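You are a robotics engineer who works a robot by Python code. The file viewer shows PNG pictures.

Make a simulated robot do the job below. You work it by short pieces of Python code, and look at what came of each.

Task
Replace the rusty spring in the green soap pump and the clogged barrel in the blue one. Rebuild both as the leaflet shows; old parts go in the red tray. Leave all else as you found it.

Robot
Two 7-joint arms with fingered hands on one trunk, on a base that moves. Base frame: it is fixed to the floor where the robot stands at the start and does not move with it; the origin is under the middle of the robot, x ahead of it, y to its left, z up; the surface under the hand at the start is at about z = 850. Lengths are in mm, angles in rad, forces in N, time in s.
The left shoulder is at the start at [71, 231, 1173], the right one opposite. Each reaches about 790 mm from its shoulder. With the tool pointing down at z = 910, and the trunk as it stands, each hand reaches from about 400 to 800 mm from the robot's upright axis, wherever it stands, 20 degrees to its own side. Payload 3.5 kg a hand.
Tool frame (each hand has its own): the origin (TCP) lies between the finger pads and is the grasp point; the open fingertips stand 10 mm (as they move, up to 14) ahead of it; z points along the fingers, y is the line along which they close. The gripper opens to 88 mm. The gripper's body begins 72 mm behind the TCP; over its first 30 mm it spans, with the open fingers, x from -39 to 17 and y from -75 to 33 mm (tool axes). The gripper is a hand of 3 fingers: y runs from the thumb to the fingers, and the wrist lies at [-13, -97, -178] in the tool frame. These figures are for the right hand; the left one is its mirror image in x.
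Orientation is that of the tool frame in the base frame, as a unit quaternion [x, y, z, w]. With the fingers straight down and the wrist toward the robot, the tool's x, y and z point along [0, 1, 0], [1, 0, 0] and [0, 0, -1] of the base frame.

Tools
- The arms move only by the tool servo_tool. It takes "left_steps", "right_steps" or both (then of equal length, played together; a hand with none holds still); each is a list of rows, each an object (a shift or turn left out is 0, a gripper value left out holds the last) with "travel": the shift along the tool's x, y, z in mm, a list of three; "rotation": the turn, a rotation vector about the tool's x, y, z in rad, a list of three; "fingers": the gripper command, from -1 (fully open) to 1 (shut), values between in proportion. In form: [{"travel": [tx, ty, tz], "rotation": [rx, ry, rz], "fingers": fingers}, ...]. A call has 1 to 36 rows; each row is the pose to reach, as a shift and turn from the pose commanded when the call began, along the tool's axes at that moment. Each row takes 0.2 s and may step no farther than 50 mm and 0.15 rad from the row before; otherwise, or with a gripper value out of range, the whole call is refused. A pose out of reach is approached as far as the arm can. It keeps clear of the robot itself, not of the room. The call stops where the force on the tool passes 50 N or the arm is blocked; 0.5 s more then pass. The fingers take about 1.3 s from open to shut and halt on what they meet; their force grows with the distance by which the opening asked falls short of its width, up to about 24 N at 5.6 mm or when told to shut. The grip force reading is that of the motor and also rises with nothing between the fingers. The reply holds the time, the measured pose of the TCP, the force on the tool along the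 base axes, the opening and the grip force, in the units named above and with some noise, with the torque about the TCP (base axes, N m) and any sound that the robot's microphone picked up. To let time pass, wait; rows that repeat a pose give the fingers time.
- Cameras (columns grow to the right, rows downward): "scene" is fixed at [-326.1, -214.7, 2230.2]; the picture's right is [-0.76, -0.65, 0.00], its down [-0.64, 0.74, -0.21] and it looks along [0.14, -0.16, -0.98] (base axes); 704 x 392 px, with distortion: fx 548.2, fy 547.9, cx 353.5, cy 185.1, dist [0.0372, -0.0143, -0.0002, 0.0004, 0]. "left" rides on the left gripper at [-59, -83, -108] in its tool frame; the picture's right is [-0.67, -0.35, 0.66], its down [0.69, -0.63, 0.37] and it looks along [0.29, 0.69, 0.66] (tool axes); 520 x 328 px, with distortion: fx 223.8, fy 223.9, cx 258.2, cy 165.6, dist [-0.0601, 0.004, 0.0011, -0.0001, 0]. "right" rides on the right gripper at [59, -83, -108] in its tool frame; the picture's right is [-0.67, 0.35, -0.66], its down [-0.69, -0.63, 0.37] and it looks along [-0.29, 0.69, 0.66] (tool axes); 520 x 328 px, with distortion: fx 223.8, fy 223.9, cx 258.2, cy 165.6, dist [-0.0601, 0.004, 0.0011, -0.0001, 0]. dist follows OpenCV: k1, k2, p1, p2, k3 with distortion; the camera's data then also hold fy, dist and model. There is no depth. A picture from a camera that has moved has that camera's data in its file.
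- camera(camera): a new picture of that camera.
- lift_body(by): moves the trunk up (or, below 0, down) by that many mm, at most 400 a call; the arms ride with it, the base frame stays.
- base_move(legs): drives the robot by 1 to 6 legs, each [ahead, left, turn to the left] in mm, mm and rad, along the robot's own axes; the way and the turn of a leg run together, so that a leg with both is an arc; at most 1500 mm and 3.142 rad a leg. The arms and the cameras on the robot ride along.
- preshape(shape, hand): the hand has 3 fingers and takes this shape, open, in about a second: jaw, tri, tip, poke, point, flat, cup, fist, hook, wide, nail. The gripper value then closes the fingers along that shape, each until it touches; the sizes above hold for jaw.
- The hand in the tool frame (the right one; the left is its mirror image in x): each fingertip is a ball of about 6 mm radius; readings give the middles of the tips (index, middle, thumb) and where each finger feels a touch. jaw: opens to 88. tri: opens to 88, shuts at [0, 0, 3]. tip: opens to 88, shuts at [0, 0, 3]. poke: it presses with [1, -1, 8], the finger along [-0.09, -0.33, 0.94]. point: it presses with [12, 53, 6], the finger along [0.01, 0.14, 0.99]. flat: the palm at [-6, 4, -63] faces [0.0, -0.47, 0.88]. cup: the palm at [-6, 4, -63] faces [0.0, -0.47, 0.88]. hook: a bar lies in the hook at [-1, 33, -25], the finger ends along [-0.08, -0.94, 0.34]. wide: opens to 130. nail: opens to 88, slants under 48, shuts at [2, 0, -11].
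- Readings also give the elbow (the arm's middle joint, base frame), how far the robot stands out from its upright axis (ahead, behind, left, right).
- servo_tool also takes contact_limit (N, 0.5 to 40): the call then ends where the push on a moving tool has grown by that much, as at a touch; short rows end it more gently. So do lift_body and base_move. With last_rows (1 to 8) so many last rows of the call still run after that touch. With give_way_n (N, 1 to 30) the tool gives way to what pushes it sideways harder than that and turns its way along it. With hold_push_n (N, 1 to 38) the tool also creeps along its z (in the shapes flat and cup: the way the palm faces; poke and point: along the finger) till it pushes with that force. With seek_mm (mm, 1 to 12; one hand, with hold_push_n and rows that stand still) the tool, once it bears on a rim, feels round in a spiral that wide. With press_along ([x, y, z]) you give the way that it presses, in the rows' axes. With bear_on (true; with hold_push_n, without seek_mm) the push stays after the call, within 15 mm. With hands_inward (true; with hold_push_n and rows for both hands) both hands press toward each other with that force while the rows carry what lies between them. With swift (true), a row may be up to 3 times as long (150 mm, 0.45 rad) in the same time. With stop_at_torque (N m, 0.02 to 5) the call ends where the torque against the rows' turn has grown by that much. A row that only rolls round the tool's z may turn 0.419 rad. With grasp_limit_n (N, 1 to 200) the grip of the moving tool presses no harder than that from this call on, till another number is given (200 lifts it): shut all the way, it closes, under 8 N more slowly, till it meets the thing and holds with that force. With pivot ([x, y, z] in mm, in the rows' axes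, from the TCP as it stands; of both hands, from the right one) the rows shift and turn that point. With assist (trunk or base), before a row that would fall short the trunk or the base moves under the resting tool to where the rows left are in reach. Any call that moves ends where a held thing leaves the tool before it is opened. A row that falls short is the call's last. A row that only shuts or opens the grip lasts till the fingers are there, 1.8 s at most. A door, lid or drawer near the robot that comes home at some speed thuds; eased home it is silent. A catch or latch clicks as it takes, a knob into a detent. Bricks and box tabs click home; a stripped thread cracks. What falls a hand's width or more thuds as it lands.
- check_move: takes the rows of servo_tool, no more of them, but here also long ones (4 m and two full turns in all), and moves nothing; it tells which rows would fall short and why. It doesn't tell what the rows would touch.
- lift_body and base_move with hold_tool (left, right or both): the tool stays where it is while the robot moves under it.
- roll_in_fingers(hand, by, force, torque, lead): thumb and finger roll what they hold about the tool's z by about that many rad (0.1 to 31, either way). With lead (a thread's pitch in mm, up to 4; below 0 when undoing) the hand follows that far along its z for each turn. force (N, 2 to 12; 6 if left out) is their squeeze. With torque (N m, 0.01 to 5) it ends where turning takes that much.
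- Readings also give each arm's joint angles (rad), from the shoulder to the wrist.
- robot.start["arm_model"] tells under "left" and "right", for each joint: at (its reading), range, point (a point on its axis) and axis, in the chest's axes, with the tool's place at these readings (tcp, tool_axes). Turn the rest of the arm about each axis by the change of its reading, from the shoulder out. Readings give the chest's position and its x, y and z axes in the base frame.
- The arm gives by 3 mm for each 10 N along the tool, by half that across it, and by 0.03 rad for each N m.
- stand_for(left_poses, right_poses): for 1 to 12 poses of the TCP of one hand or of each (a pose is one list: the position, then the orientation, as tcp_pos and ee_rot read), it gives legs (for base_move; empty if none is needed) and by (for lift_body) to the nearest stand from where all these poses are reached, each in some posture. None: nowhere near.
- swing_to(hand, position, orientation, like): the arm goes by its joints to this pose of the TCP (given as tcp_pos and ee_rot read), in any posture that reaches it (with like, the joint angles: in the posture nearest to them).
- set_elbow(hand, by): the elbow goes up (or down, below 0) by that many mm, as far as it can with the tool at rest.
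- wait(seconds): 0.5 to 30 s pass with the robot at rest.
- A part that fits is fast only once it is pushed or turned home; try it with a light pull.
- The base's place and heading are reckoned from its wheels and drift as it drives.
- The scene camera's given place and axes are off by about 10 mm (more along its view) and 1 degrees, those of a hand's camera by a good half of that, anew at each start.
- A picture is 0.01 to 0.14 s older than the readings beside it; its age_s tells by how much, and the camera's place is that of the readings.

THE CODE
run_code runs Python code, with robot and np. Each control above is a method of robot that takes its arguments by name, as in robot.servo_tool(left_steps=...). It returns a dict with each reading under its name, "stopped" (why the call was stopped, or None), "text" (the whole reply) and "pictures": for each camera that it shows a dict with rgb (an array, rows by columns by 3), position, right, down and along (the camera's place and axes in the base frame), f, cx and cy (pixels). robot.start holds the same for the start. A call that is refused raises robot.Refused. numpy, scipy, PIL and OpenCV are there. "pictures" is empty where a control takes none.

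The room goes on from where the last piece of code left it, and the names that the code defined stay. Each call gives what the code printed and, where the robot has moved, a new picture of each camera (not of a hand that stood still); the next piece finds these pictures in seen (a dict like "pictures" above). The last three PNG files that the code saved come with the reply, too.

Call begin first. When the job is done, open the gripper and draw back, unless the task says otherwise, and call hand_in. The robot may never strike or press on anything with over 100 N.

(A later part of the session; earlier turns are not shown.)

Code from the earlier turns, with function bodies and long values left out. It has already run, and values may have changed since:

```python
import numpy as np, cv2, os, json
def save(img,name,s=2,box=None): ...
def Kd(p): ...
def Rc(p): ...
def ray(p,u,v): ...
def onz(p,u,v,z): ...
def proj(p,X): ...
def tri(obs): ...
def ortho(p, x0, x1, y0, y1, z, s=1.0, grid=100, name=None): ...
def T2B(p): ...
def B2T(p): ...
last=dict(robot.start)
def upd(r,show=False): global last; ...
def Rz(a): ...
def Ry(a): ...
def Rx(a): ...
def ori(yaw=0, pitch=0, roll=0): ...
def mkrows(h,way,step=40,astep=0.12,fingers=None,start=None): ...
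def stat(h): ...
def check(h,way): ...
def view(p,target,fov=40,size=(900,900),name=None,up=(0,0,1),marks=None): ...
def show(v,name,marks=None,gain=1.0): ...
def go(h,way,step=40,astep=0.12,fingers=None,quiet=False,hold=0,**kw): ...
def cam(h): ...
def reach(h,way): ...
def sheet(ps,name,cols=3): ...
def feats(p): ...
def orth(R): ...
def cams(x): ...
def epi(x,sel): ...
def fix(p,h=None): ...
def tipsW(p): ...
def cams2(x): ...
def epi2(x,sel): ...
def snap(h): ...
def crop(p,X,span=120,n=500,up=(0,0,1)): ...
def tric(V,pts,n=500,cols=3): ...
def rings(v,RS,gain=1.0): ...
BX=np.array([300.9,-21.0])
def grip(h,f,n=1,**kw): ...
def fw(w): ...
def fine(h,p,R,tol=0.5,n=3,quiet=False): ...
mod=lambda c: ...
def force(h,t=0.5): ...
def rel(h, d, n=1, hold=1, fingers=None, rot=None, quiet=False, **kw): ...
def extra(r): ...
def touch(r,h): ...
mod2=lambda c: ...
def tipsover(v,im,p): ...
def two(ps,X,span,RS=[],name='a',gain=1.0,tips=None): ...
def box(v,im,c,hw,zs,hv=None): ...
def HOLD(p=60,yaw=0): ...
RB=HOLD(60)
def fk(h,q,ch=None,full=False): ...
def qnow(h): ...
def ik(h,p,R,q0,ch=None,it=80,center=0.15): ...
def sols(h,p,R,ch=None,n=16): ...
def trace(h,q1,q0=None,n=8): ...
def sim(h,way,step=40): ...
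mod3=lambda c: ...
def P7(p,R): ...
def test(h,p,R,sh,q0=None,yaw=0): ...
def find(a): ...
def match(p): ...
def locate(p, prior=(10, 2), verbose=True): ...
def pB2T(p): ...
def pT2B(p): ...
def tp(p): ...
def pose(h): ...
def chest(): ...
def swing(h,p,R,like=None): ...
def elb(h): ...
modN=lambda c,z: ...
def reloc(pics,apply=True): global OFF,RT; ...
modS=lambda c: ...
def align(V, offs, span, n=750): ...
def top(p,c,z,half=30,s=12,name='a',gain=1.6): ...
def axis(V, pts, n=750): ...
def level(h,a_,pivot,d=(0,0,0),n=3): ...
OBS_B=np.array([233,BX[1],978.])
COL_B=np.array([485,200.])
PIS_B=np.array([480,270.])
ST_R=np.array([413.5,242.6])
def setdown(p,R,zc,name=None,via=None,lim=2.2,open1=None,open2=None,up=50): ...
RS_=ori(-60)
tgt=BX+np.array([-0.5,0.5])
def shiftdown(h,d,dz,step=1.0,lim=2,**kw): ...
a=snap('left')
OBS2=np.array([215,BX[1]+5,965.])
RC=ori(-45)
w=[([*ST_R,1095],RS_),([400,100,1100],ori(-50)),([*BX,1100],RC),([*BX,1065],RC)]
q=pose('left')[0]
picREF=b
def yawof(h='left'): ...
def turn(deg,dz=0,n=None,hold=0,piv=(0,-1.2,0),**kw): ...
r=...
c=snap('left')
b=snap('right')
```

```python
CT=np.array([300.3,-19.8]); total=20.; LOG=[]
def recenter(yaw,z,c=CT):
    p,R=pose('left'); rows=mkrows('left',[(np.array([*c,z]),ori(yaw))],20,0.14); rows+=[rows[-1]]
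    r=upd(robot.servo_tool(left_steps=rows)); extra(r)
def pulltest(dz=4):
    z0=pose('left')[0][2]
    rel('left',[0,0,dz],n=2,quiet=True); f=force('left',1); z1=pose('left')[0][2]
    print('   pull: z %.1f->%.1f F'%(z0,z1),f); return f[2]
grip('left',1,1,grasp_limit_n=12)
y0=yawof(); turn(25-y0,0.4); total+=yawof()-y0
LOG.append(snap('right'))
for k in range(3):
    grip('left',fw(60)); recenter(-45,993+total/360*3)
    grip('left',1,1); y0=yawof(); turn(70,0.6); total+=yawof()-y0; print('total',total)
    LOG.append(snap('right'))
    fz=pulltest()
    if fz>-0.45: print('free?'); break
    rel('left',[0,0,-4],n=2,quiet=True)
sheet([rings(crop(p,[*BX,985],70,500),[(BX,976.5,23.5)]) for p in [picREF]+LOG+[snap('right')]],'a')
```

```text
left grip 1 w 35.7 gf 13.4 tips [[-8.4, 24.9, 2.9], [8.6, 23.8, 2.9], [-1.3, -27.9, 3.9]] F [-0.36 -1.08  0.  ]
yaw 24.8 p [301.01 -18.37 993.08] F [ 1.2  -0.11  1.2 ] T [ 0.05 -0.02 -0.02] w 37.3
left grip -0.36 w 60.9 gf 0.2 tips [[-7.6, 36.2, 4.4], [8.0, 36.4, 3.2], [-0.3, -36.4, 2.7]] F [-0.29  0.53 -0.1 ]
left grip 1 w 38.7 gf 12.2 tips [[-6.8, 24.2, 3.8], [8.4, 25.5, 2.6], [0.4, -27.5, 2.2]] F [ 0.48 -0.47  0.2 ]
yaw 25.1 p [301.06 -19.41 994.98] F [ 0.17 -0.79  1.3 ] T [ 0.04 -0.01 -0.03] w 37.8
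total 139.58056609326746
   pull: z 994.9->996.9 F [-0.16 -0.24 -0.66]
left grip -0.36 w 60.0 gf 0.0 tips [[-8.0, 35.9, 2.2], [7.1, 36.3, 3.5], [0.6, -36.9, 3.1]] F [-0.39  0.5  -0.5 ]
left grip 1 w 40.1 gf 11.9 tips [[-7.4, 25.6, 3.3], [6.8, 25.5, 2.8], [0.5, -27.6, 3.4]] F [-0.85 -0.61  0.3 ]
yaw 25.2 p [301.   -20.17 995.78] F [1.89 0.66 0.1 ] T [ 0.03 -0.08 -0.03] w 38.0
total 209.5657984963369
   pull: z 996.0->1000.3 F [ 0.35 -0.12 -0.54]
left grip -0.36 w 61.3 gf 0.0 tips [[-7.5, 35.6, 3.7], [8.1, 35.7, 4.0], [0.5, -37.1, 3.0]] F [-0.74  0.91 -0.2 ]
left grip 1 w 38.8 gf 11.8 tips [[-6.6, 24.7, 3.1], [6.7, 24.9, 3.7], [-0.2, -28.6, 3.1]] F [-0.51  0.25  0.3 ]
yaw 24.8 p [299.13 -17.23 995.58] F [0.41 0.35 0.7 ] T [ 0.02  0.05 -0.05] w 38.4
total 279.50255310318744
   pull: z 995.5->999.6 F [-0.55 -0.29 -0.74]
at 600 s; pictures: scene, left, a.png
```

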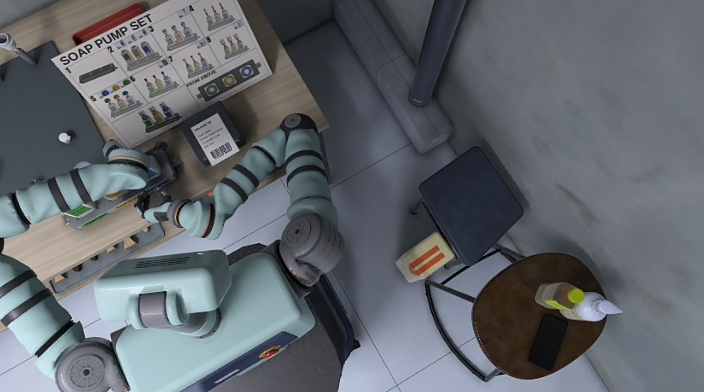

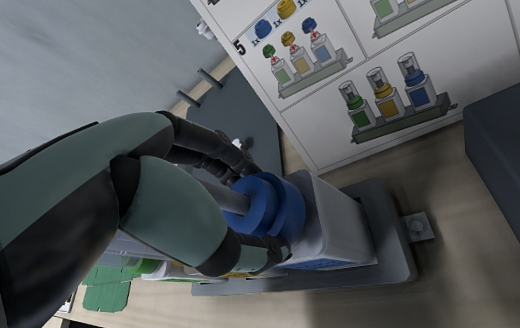

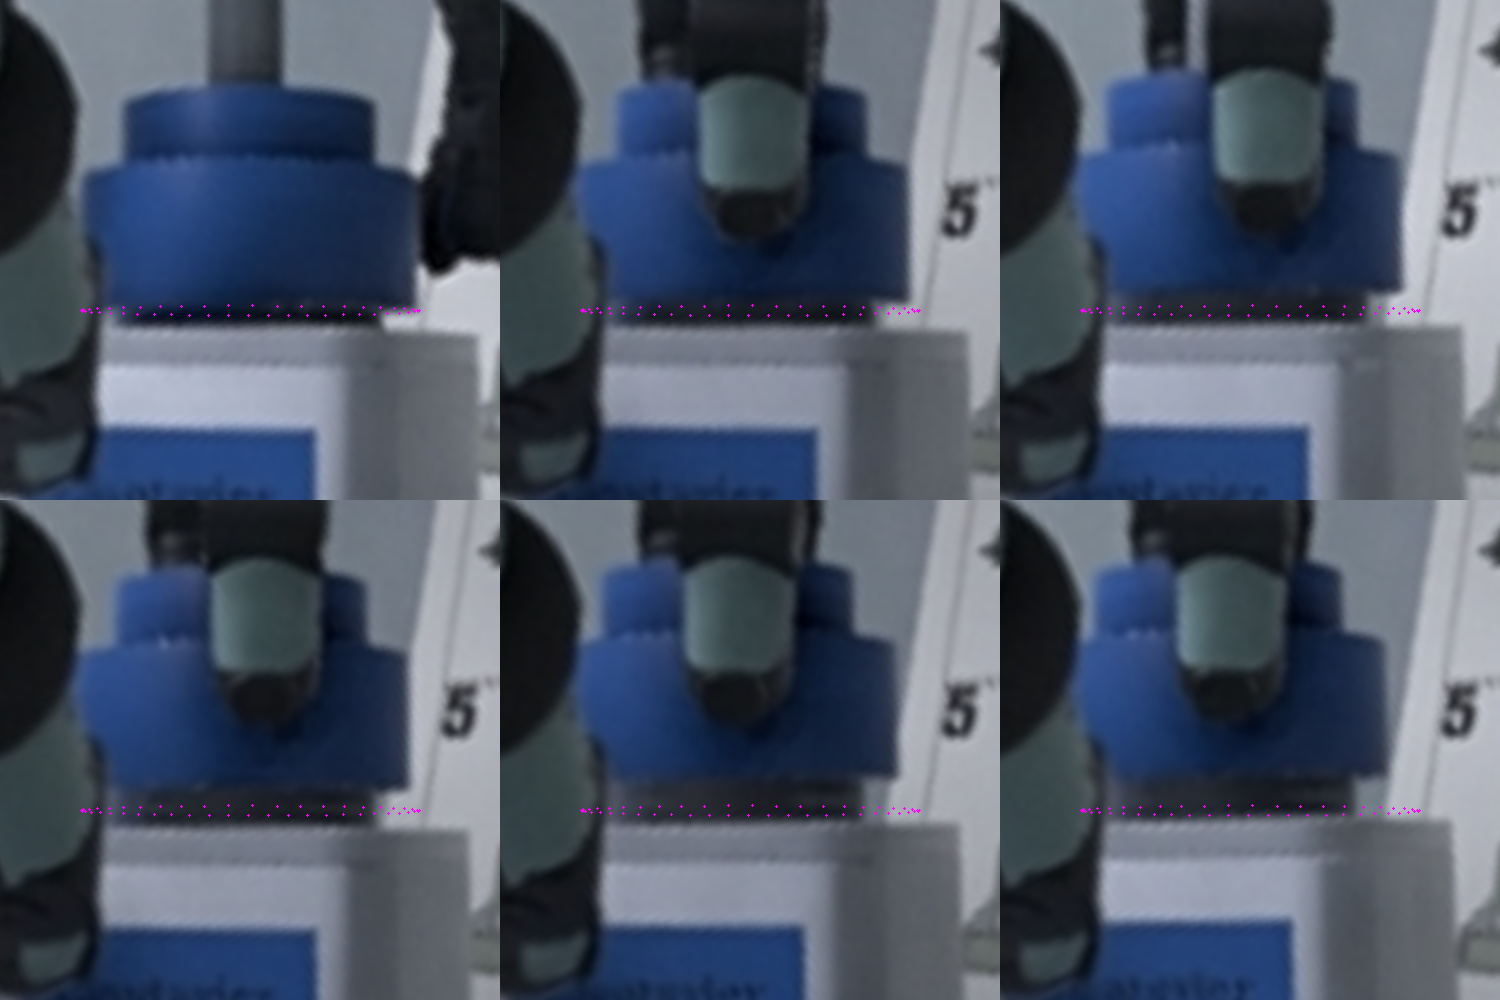

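```python
LOG=[]
for k in range(4):
    grip('left',fw(60)); recenter(-45,992.7+total/360*5,c=np.array([300.3,-19.3]))
    grip('left',1,1); y0=yawof(); turn(70,0.9); total+=yawof()-y0; print('total',total)
    fz=pulltest(); LOG.append(snap('right'))
    if fz>-0.35: print('free?'); break
    rel('left',[0,0,-4.3],n=2,quiet=True)
sheet([rings(crop(p,[*BX,985],70,500),[(BX,976.5,23.5)]) for p in LOG+[snap('right')]],'a')
```

```text
left grip -0.36 w 61.1 gf 0.1 tips [[-7.8, 35.7, 3.9], [6.7, 36.3, 4.6], [0.1, -37.3, 2.7]] F [0.5  0.39 0.6 ]
left grip 1 w 39.3 gf 12.2 tips [[-8.3, 24.6, 3.3], [6.7, 24.9, 3.0], [0.2, -28.0, 3.2]] F [ 0.35 -0.09  0.  ]
yaw 25.4 p [300.48 -18.66 997.38] F [ 2.28 -0.16  1.8 ] T [-0.    0.01 -0.06] w 37.9
total 349.76114742906395
   pull: z 997.4->1001.0 F [ 0.03 -0.34 -0.74]
left grip -0.36 w 60.9 gf 0.0 tips [[-7.1, 36.2, 3.4], [7.0, 35.4, 2.6], [-0.5, -36.6, 3.1]] F [ 0.73 -0.27 -0.3 ]
left grip 1 w 41.0 gf 12.0 tips [[-6.6, 25.5, 3.0], [7.8, 25.4, 3.7], [-0.4, -27.3, 2.9]] F [-0.28 -0.42 -0.3 ]
yaw 24.8 p [299.88 -19.08 998.48] F [ 0.83 -0.56  0.5 ] T [ 0.03 -0.05 -0.03] w 39.5
total 419.73368418536376
   pull: z 998.5->1002.0 F [ 0.66  0.36 -0.92]
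left grip -0.36 w 59.6 gf 0.1 tips [[-6.7, 35.4, 3.2], [8.2, 36.0, 2.4], [1.0, -37.4, 3.4]] F [-0.13  0.38  0.1 ]
left grip 1 w 40.2 gf 11.3 tips [[-7.1, 26.1, 2.9], [8.0, 25.4, 2.8], [0.2, -26.9, 2.9]] F [-0.72 -0.36  0.9 ]
yaw 25.2 p [301.31 -17.1  999.58] F [-0.22  0.03 -1.3 ] T [ 0.   -0.04 -0.03] w 39.0
total 489.76994123876773
   pull: z 999.6->1002.2 F [-0.06  0.08 -0.93]
left grip -0.36 w 60.4 gf 0.0 tips [[-7.0, 35.9, 4.0], [7.6, 35.1, 2.7], [-0.6, -37.0, 3.2]] F [ 0.12  0.57 -0.2 ]
left grip 1 w 41.2 gf 12.0 tips [[-8.2, 24.9, 2.8], [6.8, 26.1, 4.0], [0.0, -29.2, 3.3]] F [-0.78 -0.49  0.7 ]
yaw 25.1 p [300.44 -18.25 998.98] F [ 0.51 -0.25  0.  ] T [ 0.01  0.01 -0.02] w 38.5
total 559.8428245368862
   pull: z 999.0->1003.2 F [ 0.28 -0.13 -0.81]
at 643 s; pictures: scene, left, a.png
```

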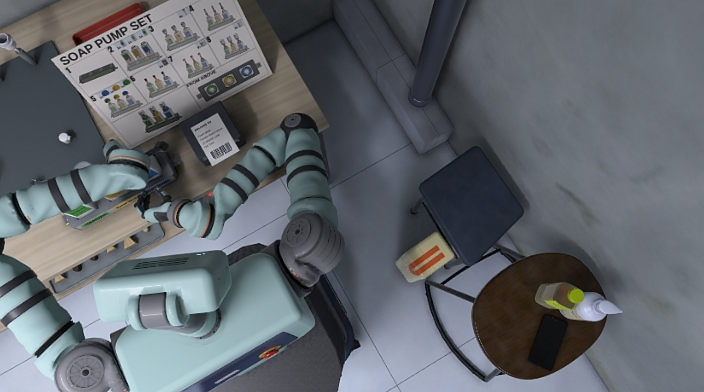

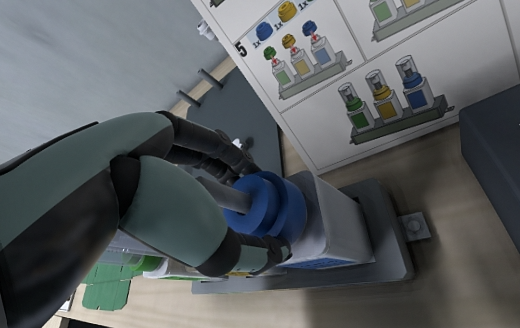

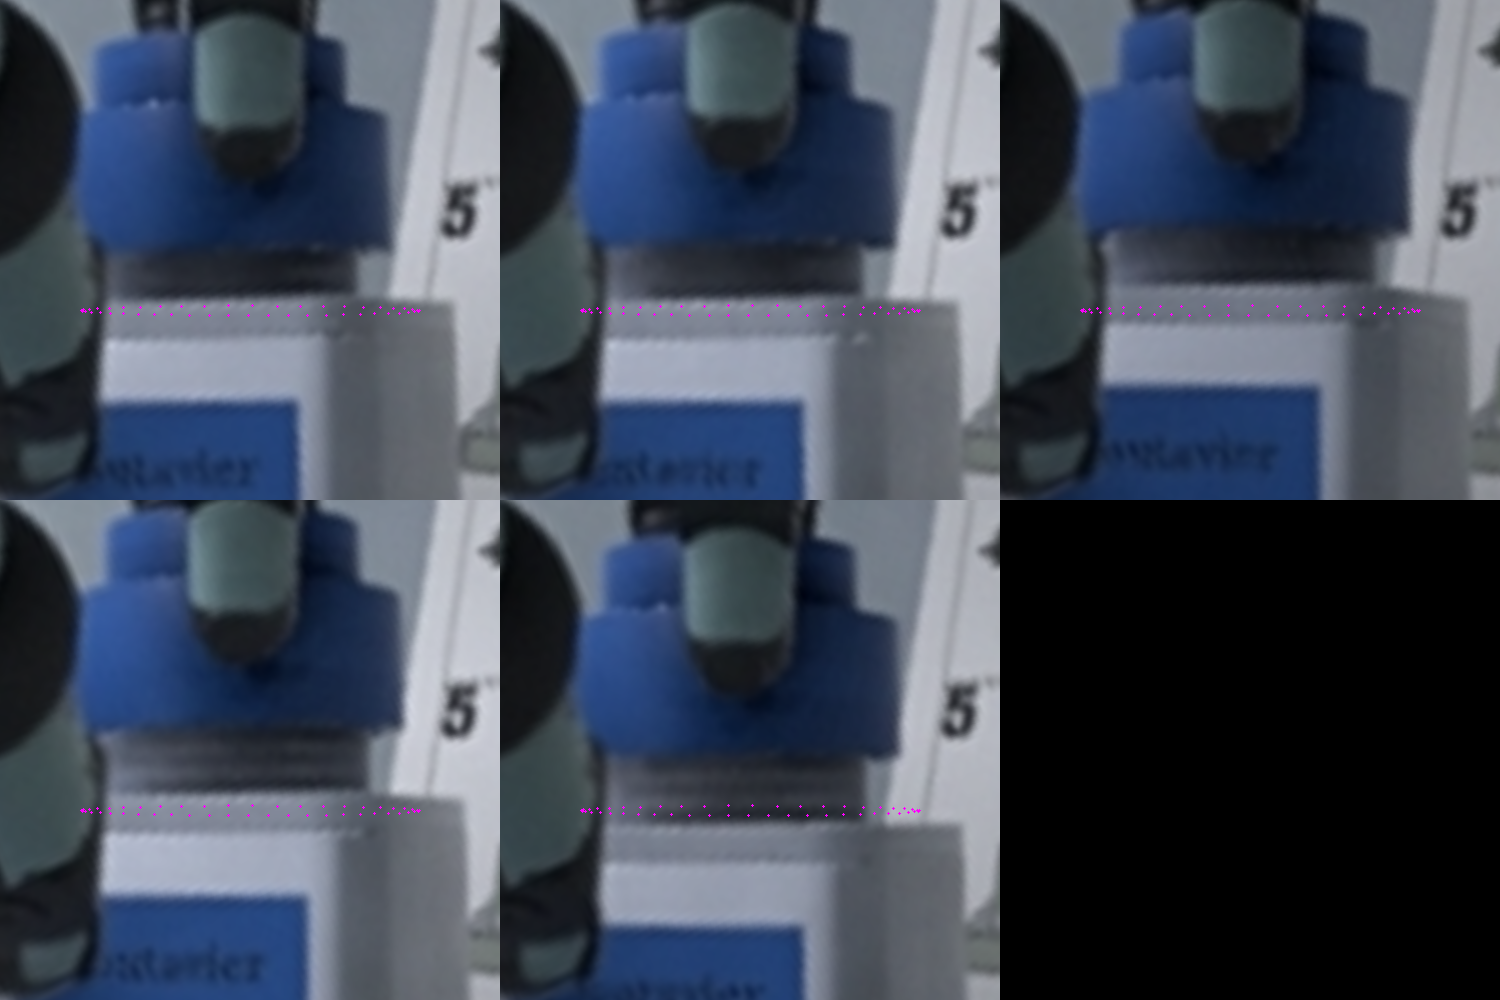

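```python
LOG=[]
for k in range(5):
    grip('left',fw(60)); recenter(-45,992.7+total/360*4.2,c=np.array([300.3,-19.3]))
    grip('left',1,1); y0=yawof(); turn(70,0.8); total+=yawof()-y0; print('total',total)
    fz=pulltest(); LOG.append(snap('right'))
    if fz>-0.4: print('free?'); break
    rel('left',[0,0,-4.3],n=2,quiet=True)
sheet([rings(crop(p,[*BX,990],70,500),[(BX,976.5,23.5)]) for p in LOG+[snap('right')]],'a')
```

```text
left grip -0.36 w 60.3 gf 0.0 tips [[-8.0, 36.3, 2.8], [7.3, 36.5, 4.2], [0.5, -36.8, 2.9]] F [-0.21 -0.92 -0.1 ]
left grip 1 w 38.4 gf 12.1 tips [[-6.9, 23.7, 2.9], [8.2, 23.7, 2.5], [-0.3, -27.5, 2.5]] F [-0.15 -0.48 -0.8 ]
yaw 25.0 p [302.32 -17.27 998.88] F [-1.34  0.49  0.3 ] T [-0.01  0.02 -0.04] w 37.1
total 629.8298645464552
   pull: z 998.9->1002.0 F [-0.22  0.23 -0.78]
left grip -0.36 w 60.6 gf 0.0 tips [[-7.7, 35.6, 3.5], [7.0, 35.8, 4.3], [0.7, -37.0, 2.9]] F [-0.06 -0.44  0.5 ]
left grip 1 w 40.7 gf 12.1 tips [[-7.4, 24.7, 2.9], [8.0, 25.3, 3.4], [-0.4, -28.4, 2.5]] F [ 0.4   0.67 -0.1 ]
yaw 25.3 p [ 299.99  -17.88 1001.08] F [ 0.44 -0.06  0.5 ] T [ 0.03 -0.04 -0.02] w 37.4
total 699.7799285803983
   pull: z 1001.1->1005.8 F [ 0.39  0.31 -0.88]
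left grip -0.36 w 59.5 gf 0.0 tips [[-7.6, 36.1, 3.4], [7.2, 36.4, 3.9], [-0.4, -36.1, 2.9]] F [ 0.34  0.54 -0.9 ]
left grip 1 w 40.0 gf 11.6 tips [[-6.8, 25.3, 3.2], [7.6, 25.0, 2.4], [0.2, -28.3, 2.9]] F [0.47 0.16 0.  ]
yaw 25.0 p [ 299.98  -16.93 1001.78] F [-0.37 -0.76 -0.5 ] T [-0.03  0.01 -0.01] w 38.4
total 769.8795187687606
   pull: z 1001.8->1006.5 F [ 0.29 -0.03 -0.93]
left grip -0.36 w 59.9 gf 0.0 tips [[-6.8, 35.0, 4.4], [7.2, 36.6, 3.7], [0.5, -36.9, 3.1]] F [ 0.35 -0.09 -1.4 ]
left grip 1 w 42.1 gf 11.9 tips [[-7.1, 25.9, 3.3], [6.9, 25.3, 3.0], [-1.0, -29.2, 2.0]] F [0.66 0.23 0.5 ]
yaw 25.0 p [ 299.87  -18.45 1003.08] F [-0.85 -0.61  0.  ] T [ 0.02  0.07 -0.02] w 39.1
total 839.8668400123479
   pull: z 1003.1->1008.1 F [-0.08 -0.02 -0.58]
left grip -0.36 w 58.6 gf 0.0 tips [[-7.5, 36.1, 3.4], [7.7, 36.3, 3.4], [0.0, -37.3, 2.4]] F [-0.09 -0.35 -0.6 ]
left grip 1 w 40.0 gf 12.1 tips [[-7.2, 25.9, 3.9], [7.7, 26.2, 2.7], [0.2, -26.6, 1.8]] F [-0.16 -0.16  1.  ]
yaw 25.2 p [ 298.8   -18.72 1004.38] F [-0.13  0.06  0.5 ] T [ 0.03 -0.01  0.02] w 38.5
total 910.2132228877622
   pull: z 1004.4->1007.4 F [ 0.08 -0.22  0.14]
free?
at 698 s; pictures: scene, left, a.png
```

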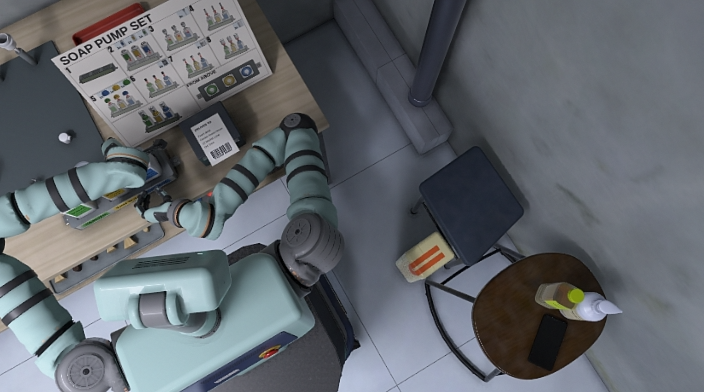

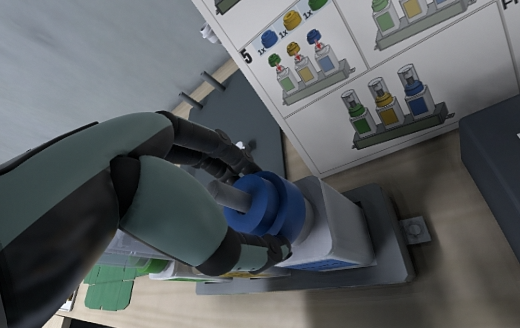

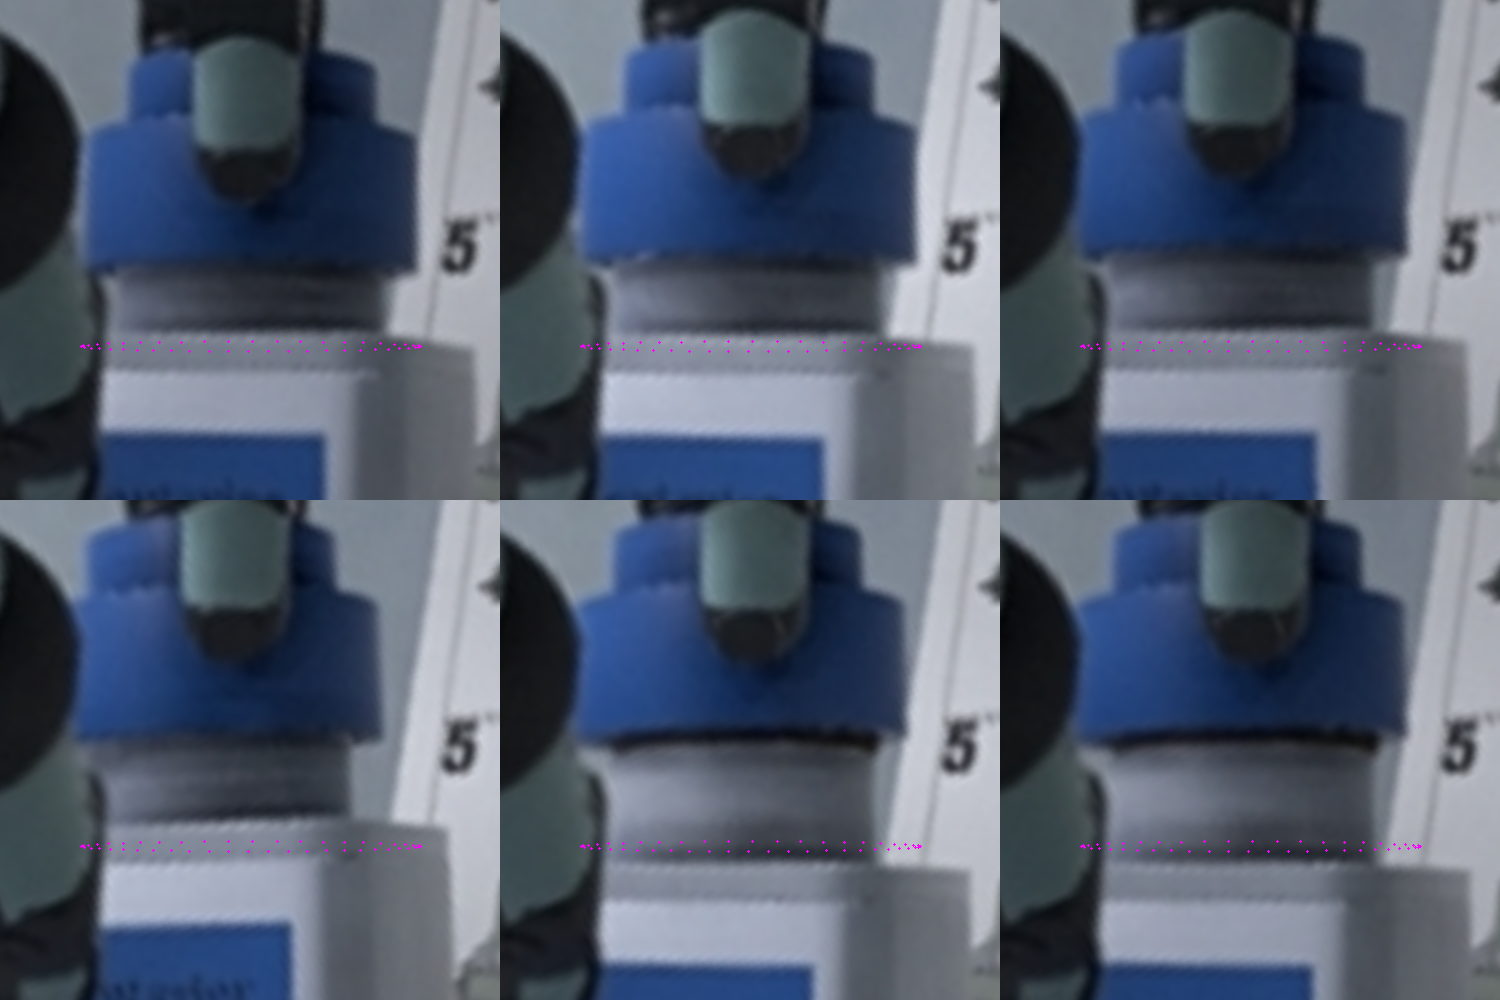

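```python
picFREE=LOG[-1]; COL_FREE=pose('left')[0].copy()
rel('left',[0.5,-0.5,22],n=8,contact_limit=3); b1=snap('right')
rel('left',[0,0,50],n=10,contact_limit=3)
c=snap('left'); b=snap('right'); two([b1,b,c],[*BX,1030],140,[]);
```

```text
left p [ 301.13  -20.23 1030.38] z [ 0.01 -0.   -1.  ] y [0.91 0.42 0.  ] F [0.  0.  0.1] T [ 0.02 -0.    0.  ] w 38.9 gf 11.6
left p [ 299.43  -18.71 1078.28] z [ 0. -0. -1.] y [0.91 0.42 0.  ] F [-0.2   0.57 -0.5 ] T [0.01 0.   0.04] w 38.9 gf 12.0
at 704 s; pictures: scene, left, a.png
```

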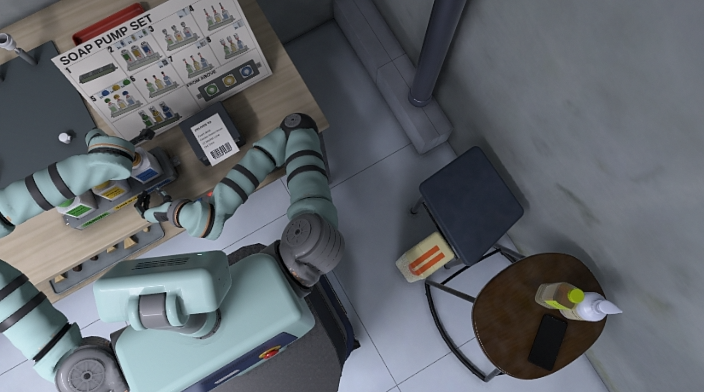

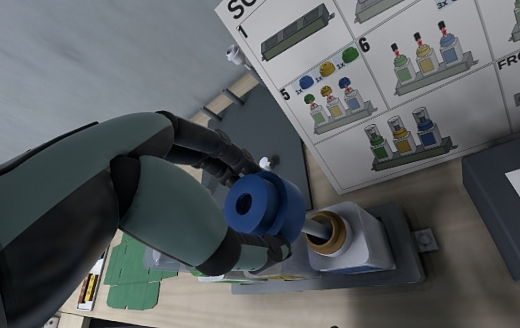

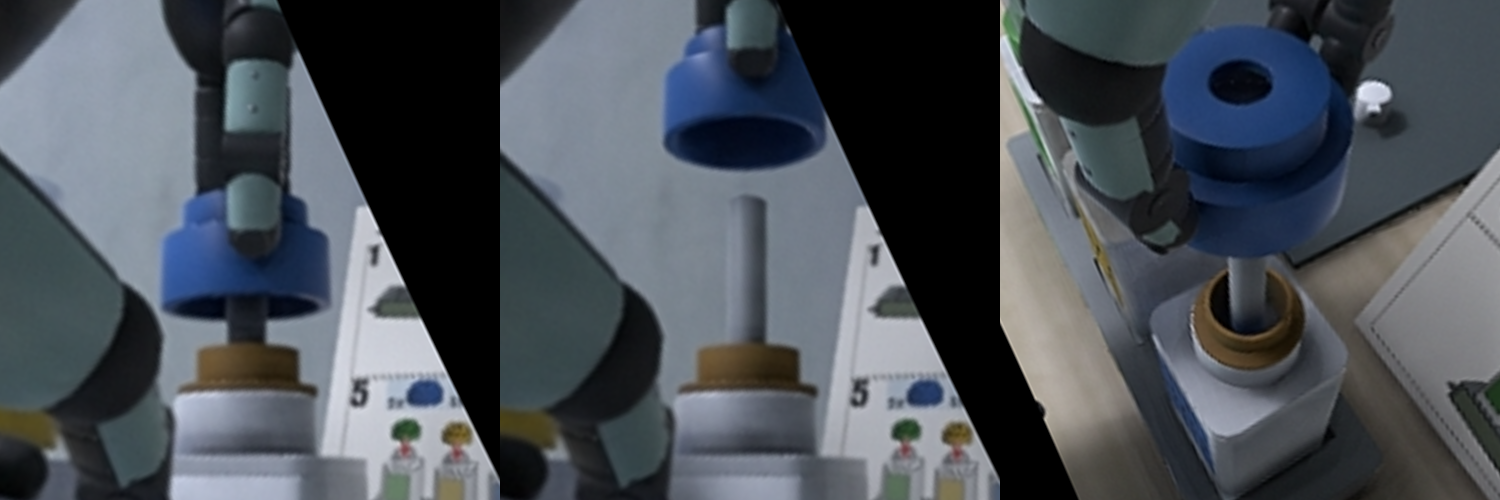

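```python
COLB_P=setdown(COL_B,ori(-30),874,via=[([*BX,1110],ori(10)),([400,70,1110],ori(-25))],open1=52,open2=62,up=45)
a=snap('left'); two([a],[*COL_B,875],100,[(COLB_P,858,23.5),(COLB_P,877.5,23.5),(COLB_P,887.5,18)],'b',gain=1.5); picCOL=a
if reach('right',[(OBS_B,RB)]): go('right',(OBS_B,RB),step=10,quiet=True)
RS_=ori(-55)
w=[([*COL_B,1095],ori(-30)),([400,70,1105],ori(-45)),([*BX,1100],RS_),([*BX,1070],RS_)]
go('left',w,step=35,fingers=fw(30),quiet=True)
c=snap('left'); b=snap('right')
V=two([c,b],[*BX,1015],110,[(BX,1046,5.5),(BX,1003.5,14.3),(BX,992,19)]);
```

```text
STOPPED: stopped in row 13 (left hand): the force on the tool changed by as much as was asked; the commanded pose now lies on the row's line, as far along as the tool got
left p [484.09 201.45 873.88] z [-0. -0. -1.] y [ 0.86 -0.5  -0.  ] F [ 0.28  0.1  -0.6 ] T [ 0.02 -0.03 -0.04] w 38.4 gf 12.2
[-0.07 -0.09  0.7 ]
left grip -0.18 w 51.9 gf 0.1 tips [[-7.8, 31.2, 2.8], [7.5, 32.0, 3.1], [0.3, -32.6, 2.4]] F [ 0.09  0.03 -0.7 ]
left grip -0.41 w 62.0 gf 0.1 tips [[-6.6, 36.0, 2.4], [7.3, 36.7, 4.3], [0.5, -37.9, 2.8]] F [-0.34 -0.23  0.1 ]
at 723 s; pictures: scene, right, left, b.png, a.png
```

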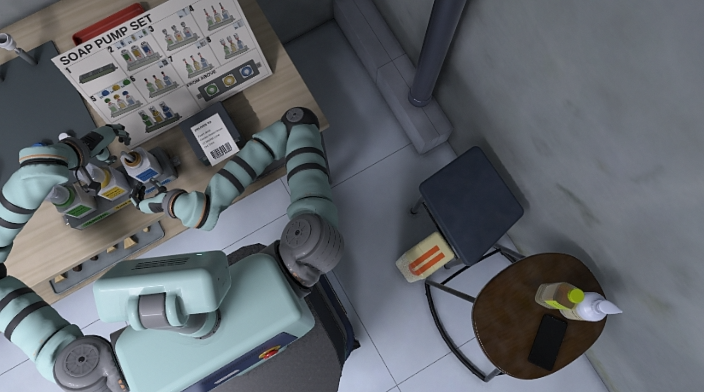

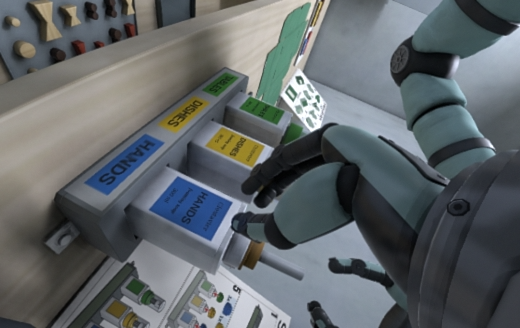

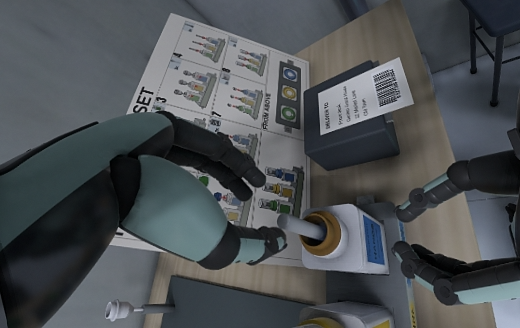

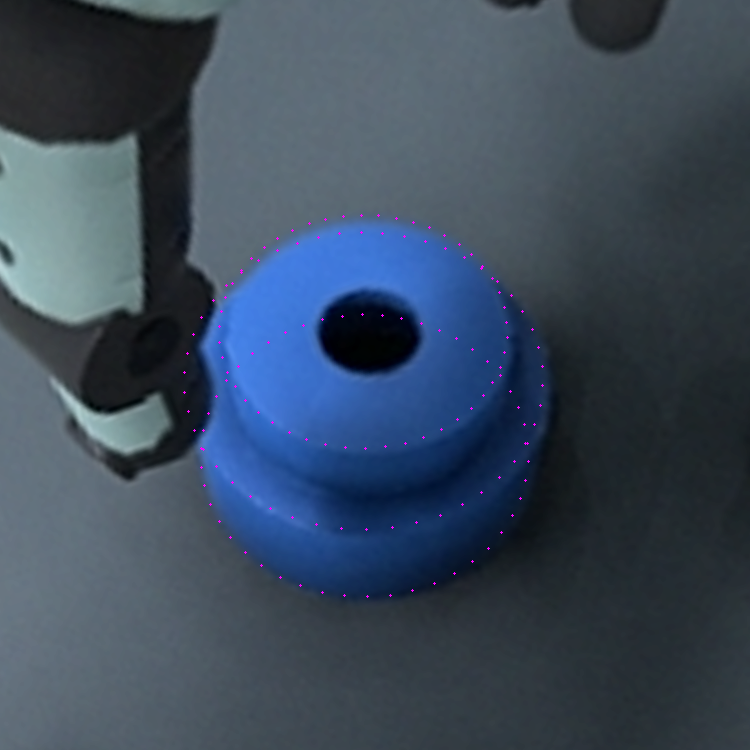

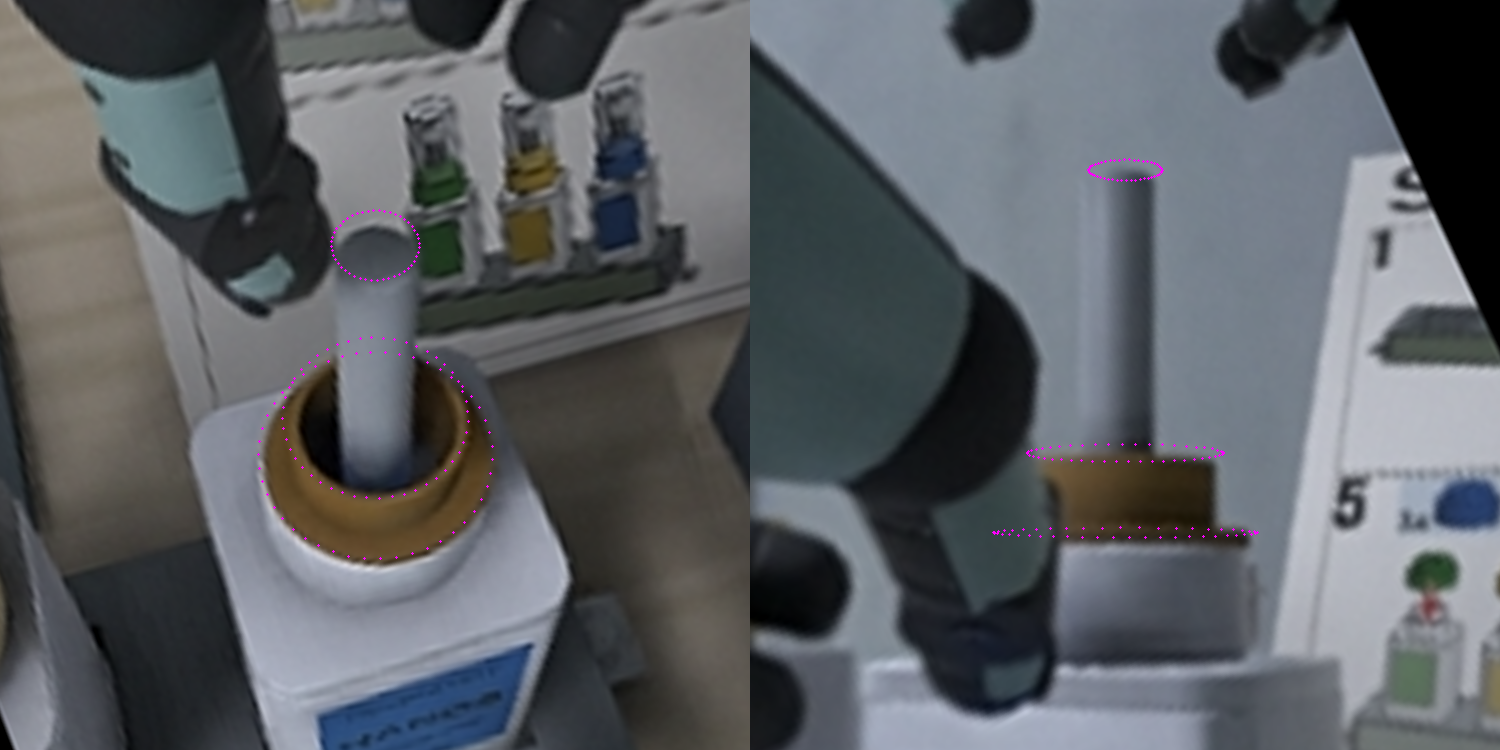

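```python
tgt=np.array([301.5,-20.2])
q=pose('left')[0]; rel('left',[*(tgt-q[:2]),1060-q[2]],n=2,quiet=True)
q=pose('left')[0]; rel('left',[*(tgt-q[:2]),1030-q[2]],n=8,contact_limit=3)
r=grip('left',1,2,grasp_limit_n=5); touch(r,'left'); print(force('left'))
PIS0=pose('left')[0].copy()
r=rel('left',[0,0,14],n=7,contact_limit=2); touch(r,'left'); print(force('left'))
c=snap('left'); b=snap('right')
V=two([c,b],[*BX,1015],110,[(BX,1003.5,14.3),(BX,992,19)]);
```

```text
left p [ 299.57  -21.52 1028.98] z [-0.  0. -1.] y [ 0.57 -0.82 -0.  ] F [-1.28 -0.87  0.1 ] T [ 0.03 -0.03  0.  ] w 28.9 gf 0.1
left grip 1 w 1.4 gf 3.9 tips [[-6.5, 6.9, 4.7], [6.5, 7.1, 3.5], [-1.1, -8.1, 2.8]] F [-0.19  0.25 -0.1 ]
  touch [[-4.4, 5.3, 3.0], [3.4, 5.0, 3.0], [0.0, -4.4, 3.4]]
[-0.28 -0.15 -0.03]
left p [ 300.36  -19.55 1042.88] z [-0.  0. -1.] y [ 0.57 -0.82 -0.  ] F [-0.91 -0.42  0.2 ] T [0.01 0.04 0.04] w 2.0 gf 4.3
  touch [[-3.2, 4.5, 3.9], [5.1, 6.1, 3.7], [0.6, -4.4, 3.3]]
[-0.27  0.   -0.19]
at 732 s; pictures: scene, left, a.png
```

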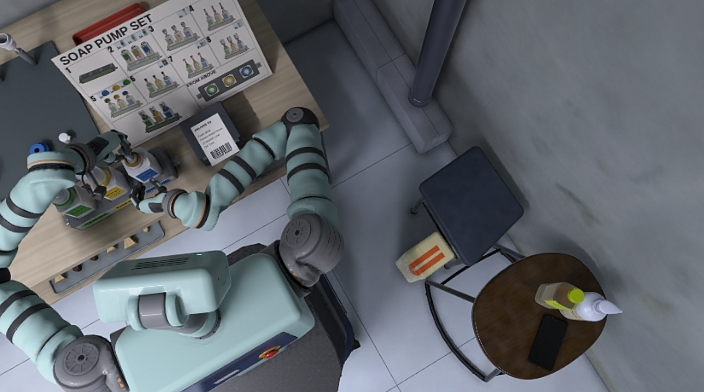

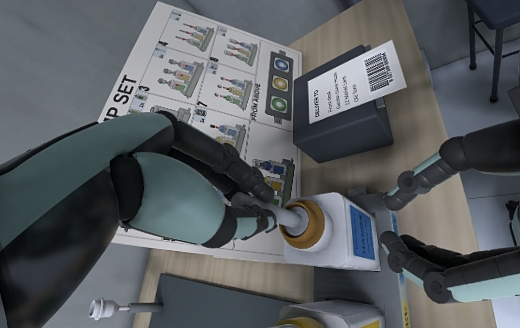

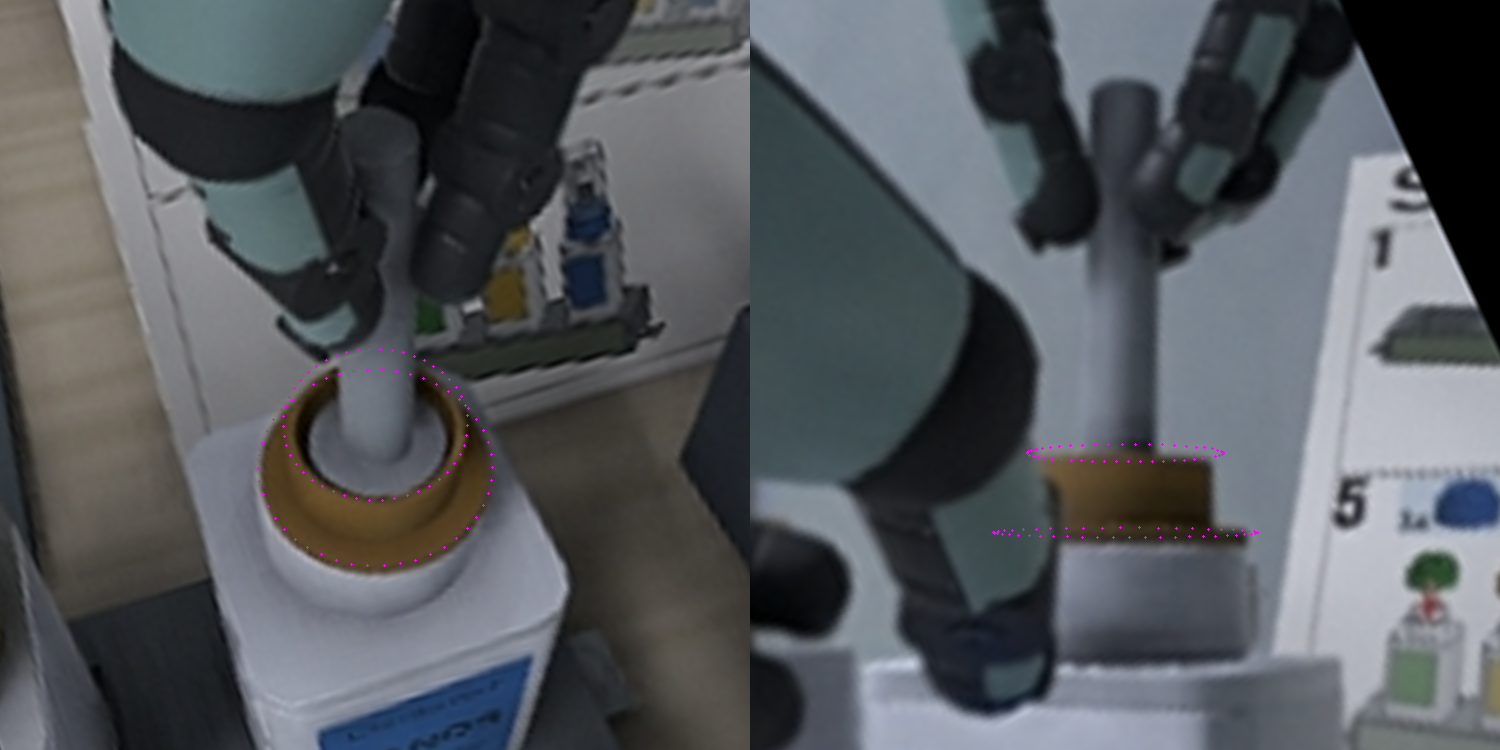

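```python
r=rel('left',[0,0,28],n=10,contact_limit=2); touch(r,'left'); print(force('left'))
c=snap('left'); b=snap('right')
V=two([c,b],[*BX,1040],120,[]);
```

```text
left p [ 300.42  -19.1  1070.98] z [-0.  0. -1.] y [ 0.57 -0.82 -0.  ] F [-0.23  0.66 -0.5 ] T [ 0.03 -0.01 -0.01] w 0.6 gf 5.1
  touch [[-4.1, 3.3, 2.8], [5.1, 5.3, 4.6], [1.0, -4.3, 3.5]]
[-0.02  0.29 -0.07]
at 736 s; pictures: scene, left, a.png
```

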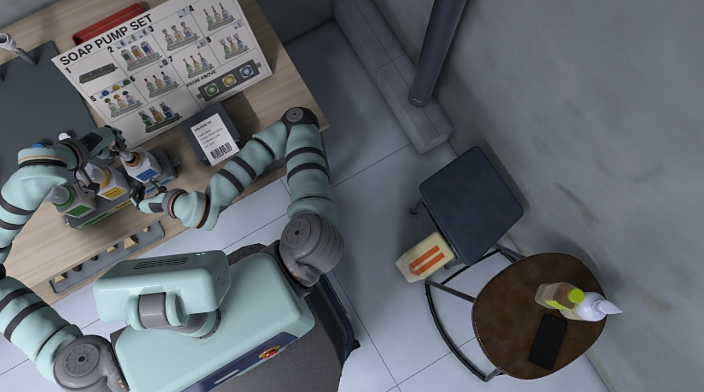

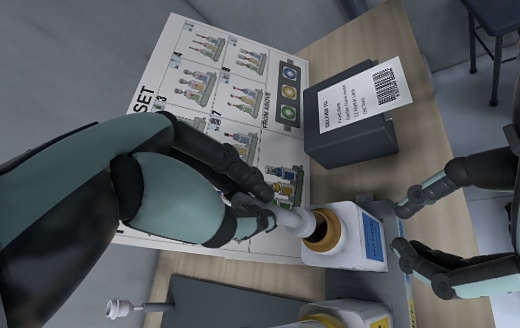

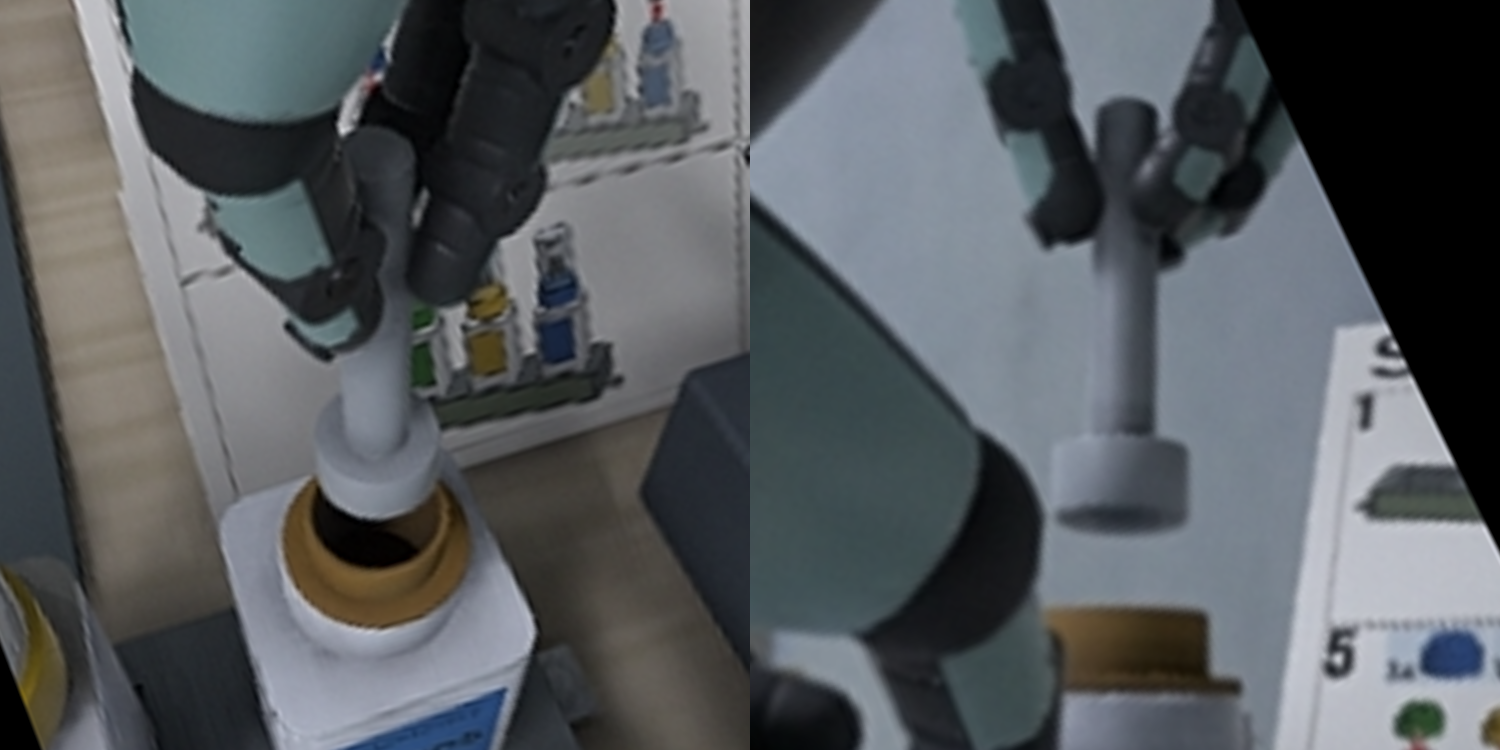

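```python
R_=ori(-30)
w=[([*BX,1135],RS_),([400,70,1135],ori(-45)),([*PIS_B,1100],R_),([*PIS_B,940],R_)]
assert reach('left',w+[([*PIS_B,905],R_)])
go('left',w,step=25,quiet=True)
q=pose('left')[0]; r=rel('left',[*(PIS_B-q[:2]),921-q[2]],n=4,quiet=True,contact_limit=2)
r=rel('left',[0,0,-15],n=20,hold=0,contact_limit=1.6); print(force('left')); touch(r,'left')
c=snap('left'); t=c['tool'][0]; two([c],[*PIS_B,890],110,[(t,858,10.5),(t,929,5.5)],gain=1.5);
```

```text
STOPPED: stopped in row 15 (left hand): the force on the tool changed by as much as was asked; the commanded pose now lies on the row's line, as far along as the tool got
left p [477.42 268.5  913.88] z [ 0. -0. -1.] y [ 0.87 -0.5   0.  ] F [-0.5  -0.39  1.5 ] T [-0.04 -0.    0.01] w 0.2 gf 3.6
[-0.14 -0.21  0.49]
  touch [[-3.6, 3.9, 2.8], [5.0, 4.6, 4.1], [1.2, -3.8, 3.9]]
at 747 s; pictures: scene, left, a.png
```

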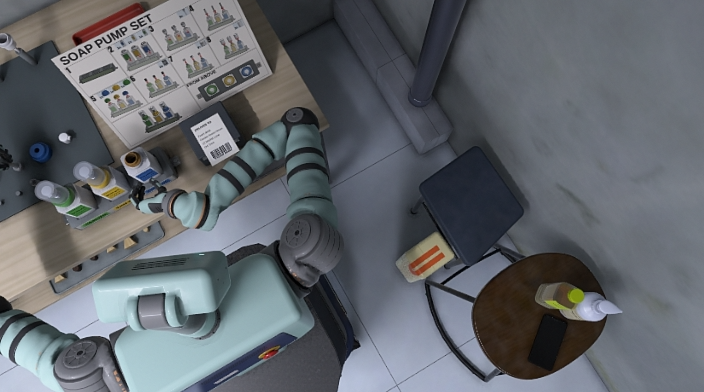

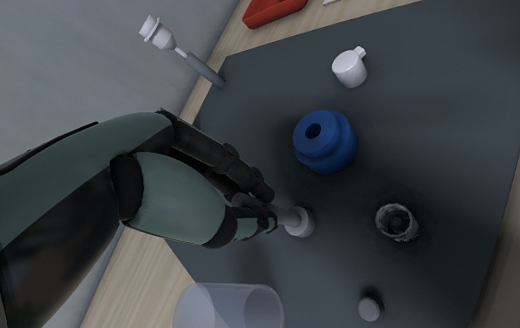

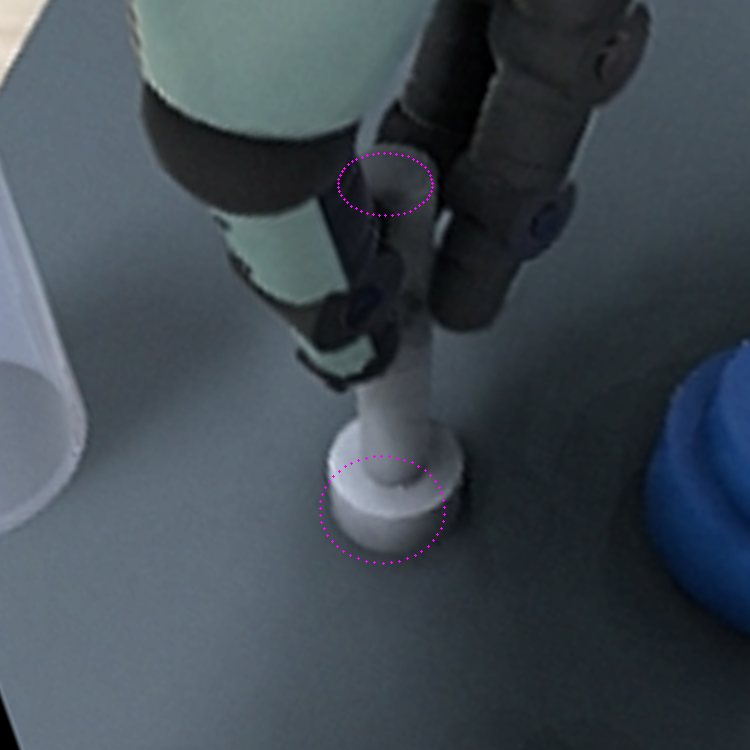

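```python
PISB_P=pose('left')[0].copy()
for w_ in(5,10,18,32): r=grip('left',fw(w_),2); touch(r,'left')
c=snap('left'); two([c],[*PIS_B,890],110,[(t,858,10.5),(t,929,5.5)],gain=1.5);
```

```text
left grip 0.89 w 3.3 gf 0.0 tips [[-8.3, 7.9, 3.8], [7.7, 9.3, 4.2], [-0.1, -10.6, 3.6]] F [ 0.29 -0.22  0.3 ]
  touch None
left grip 0.77 w 10.5 gf 0.0 tips [[-8.7, 10.2, 3.6], [8.1, 11.2, 3.2], [0.5, -12.6, 2.4]] F [ 0.53  0.29 -0.1 ]
  touch None
left grip 0.59 w 18.7 gf 0.1 tips [[-7.9, 15.1, 3.4], [8.0, 14.5, 2.5], [-0.1, -15.1, 1.9]] F [ 0.16  0.16 -0.1 ]
  touch None
left grip 0.27 w 31.7 gf 0.0 tips [[-8.1, 21.3, 2.1], [7.7, 22.3, 2.9], [0.5, -21.2, 2.7]] F [0.06 0.44 0.1 ]
  touch None
at 752 s; pictures: scene, left, a.png
```

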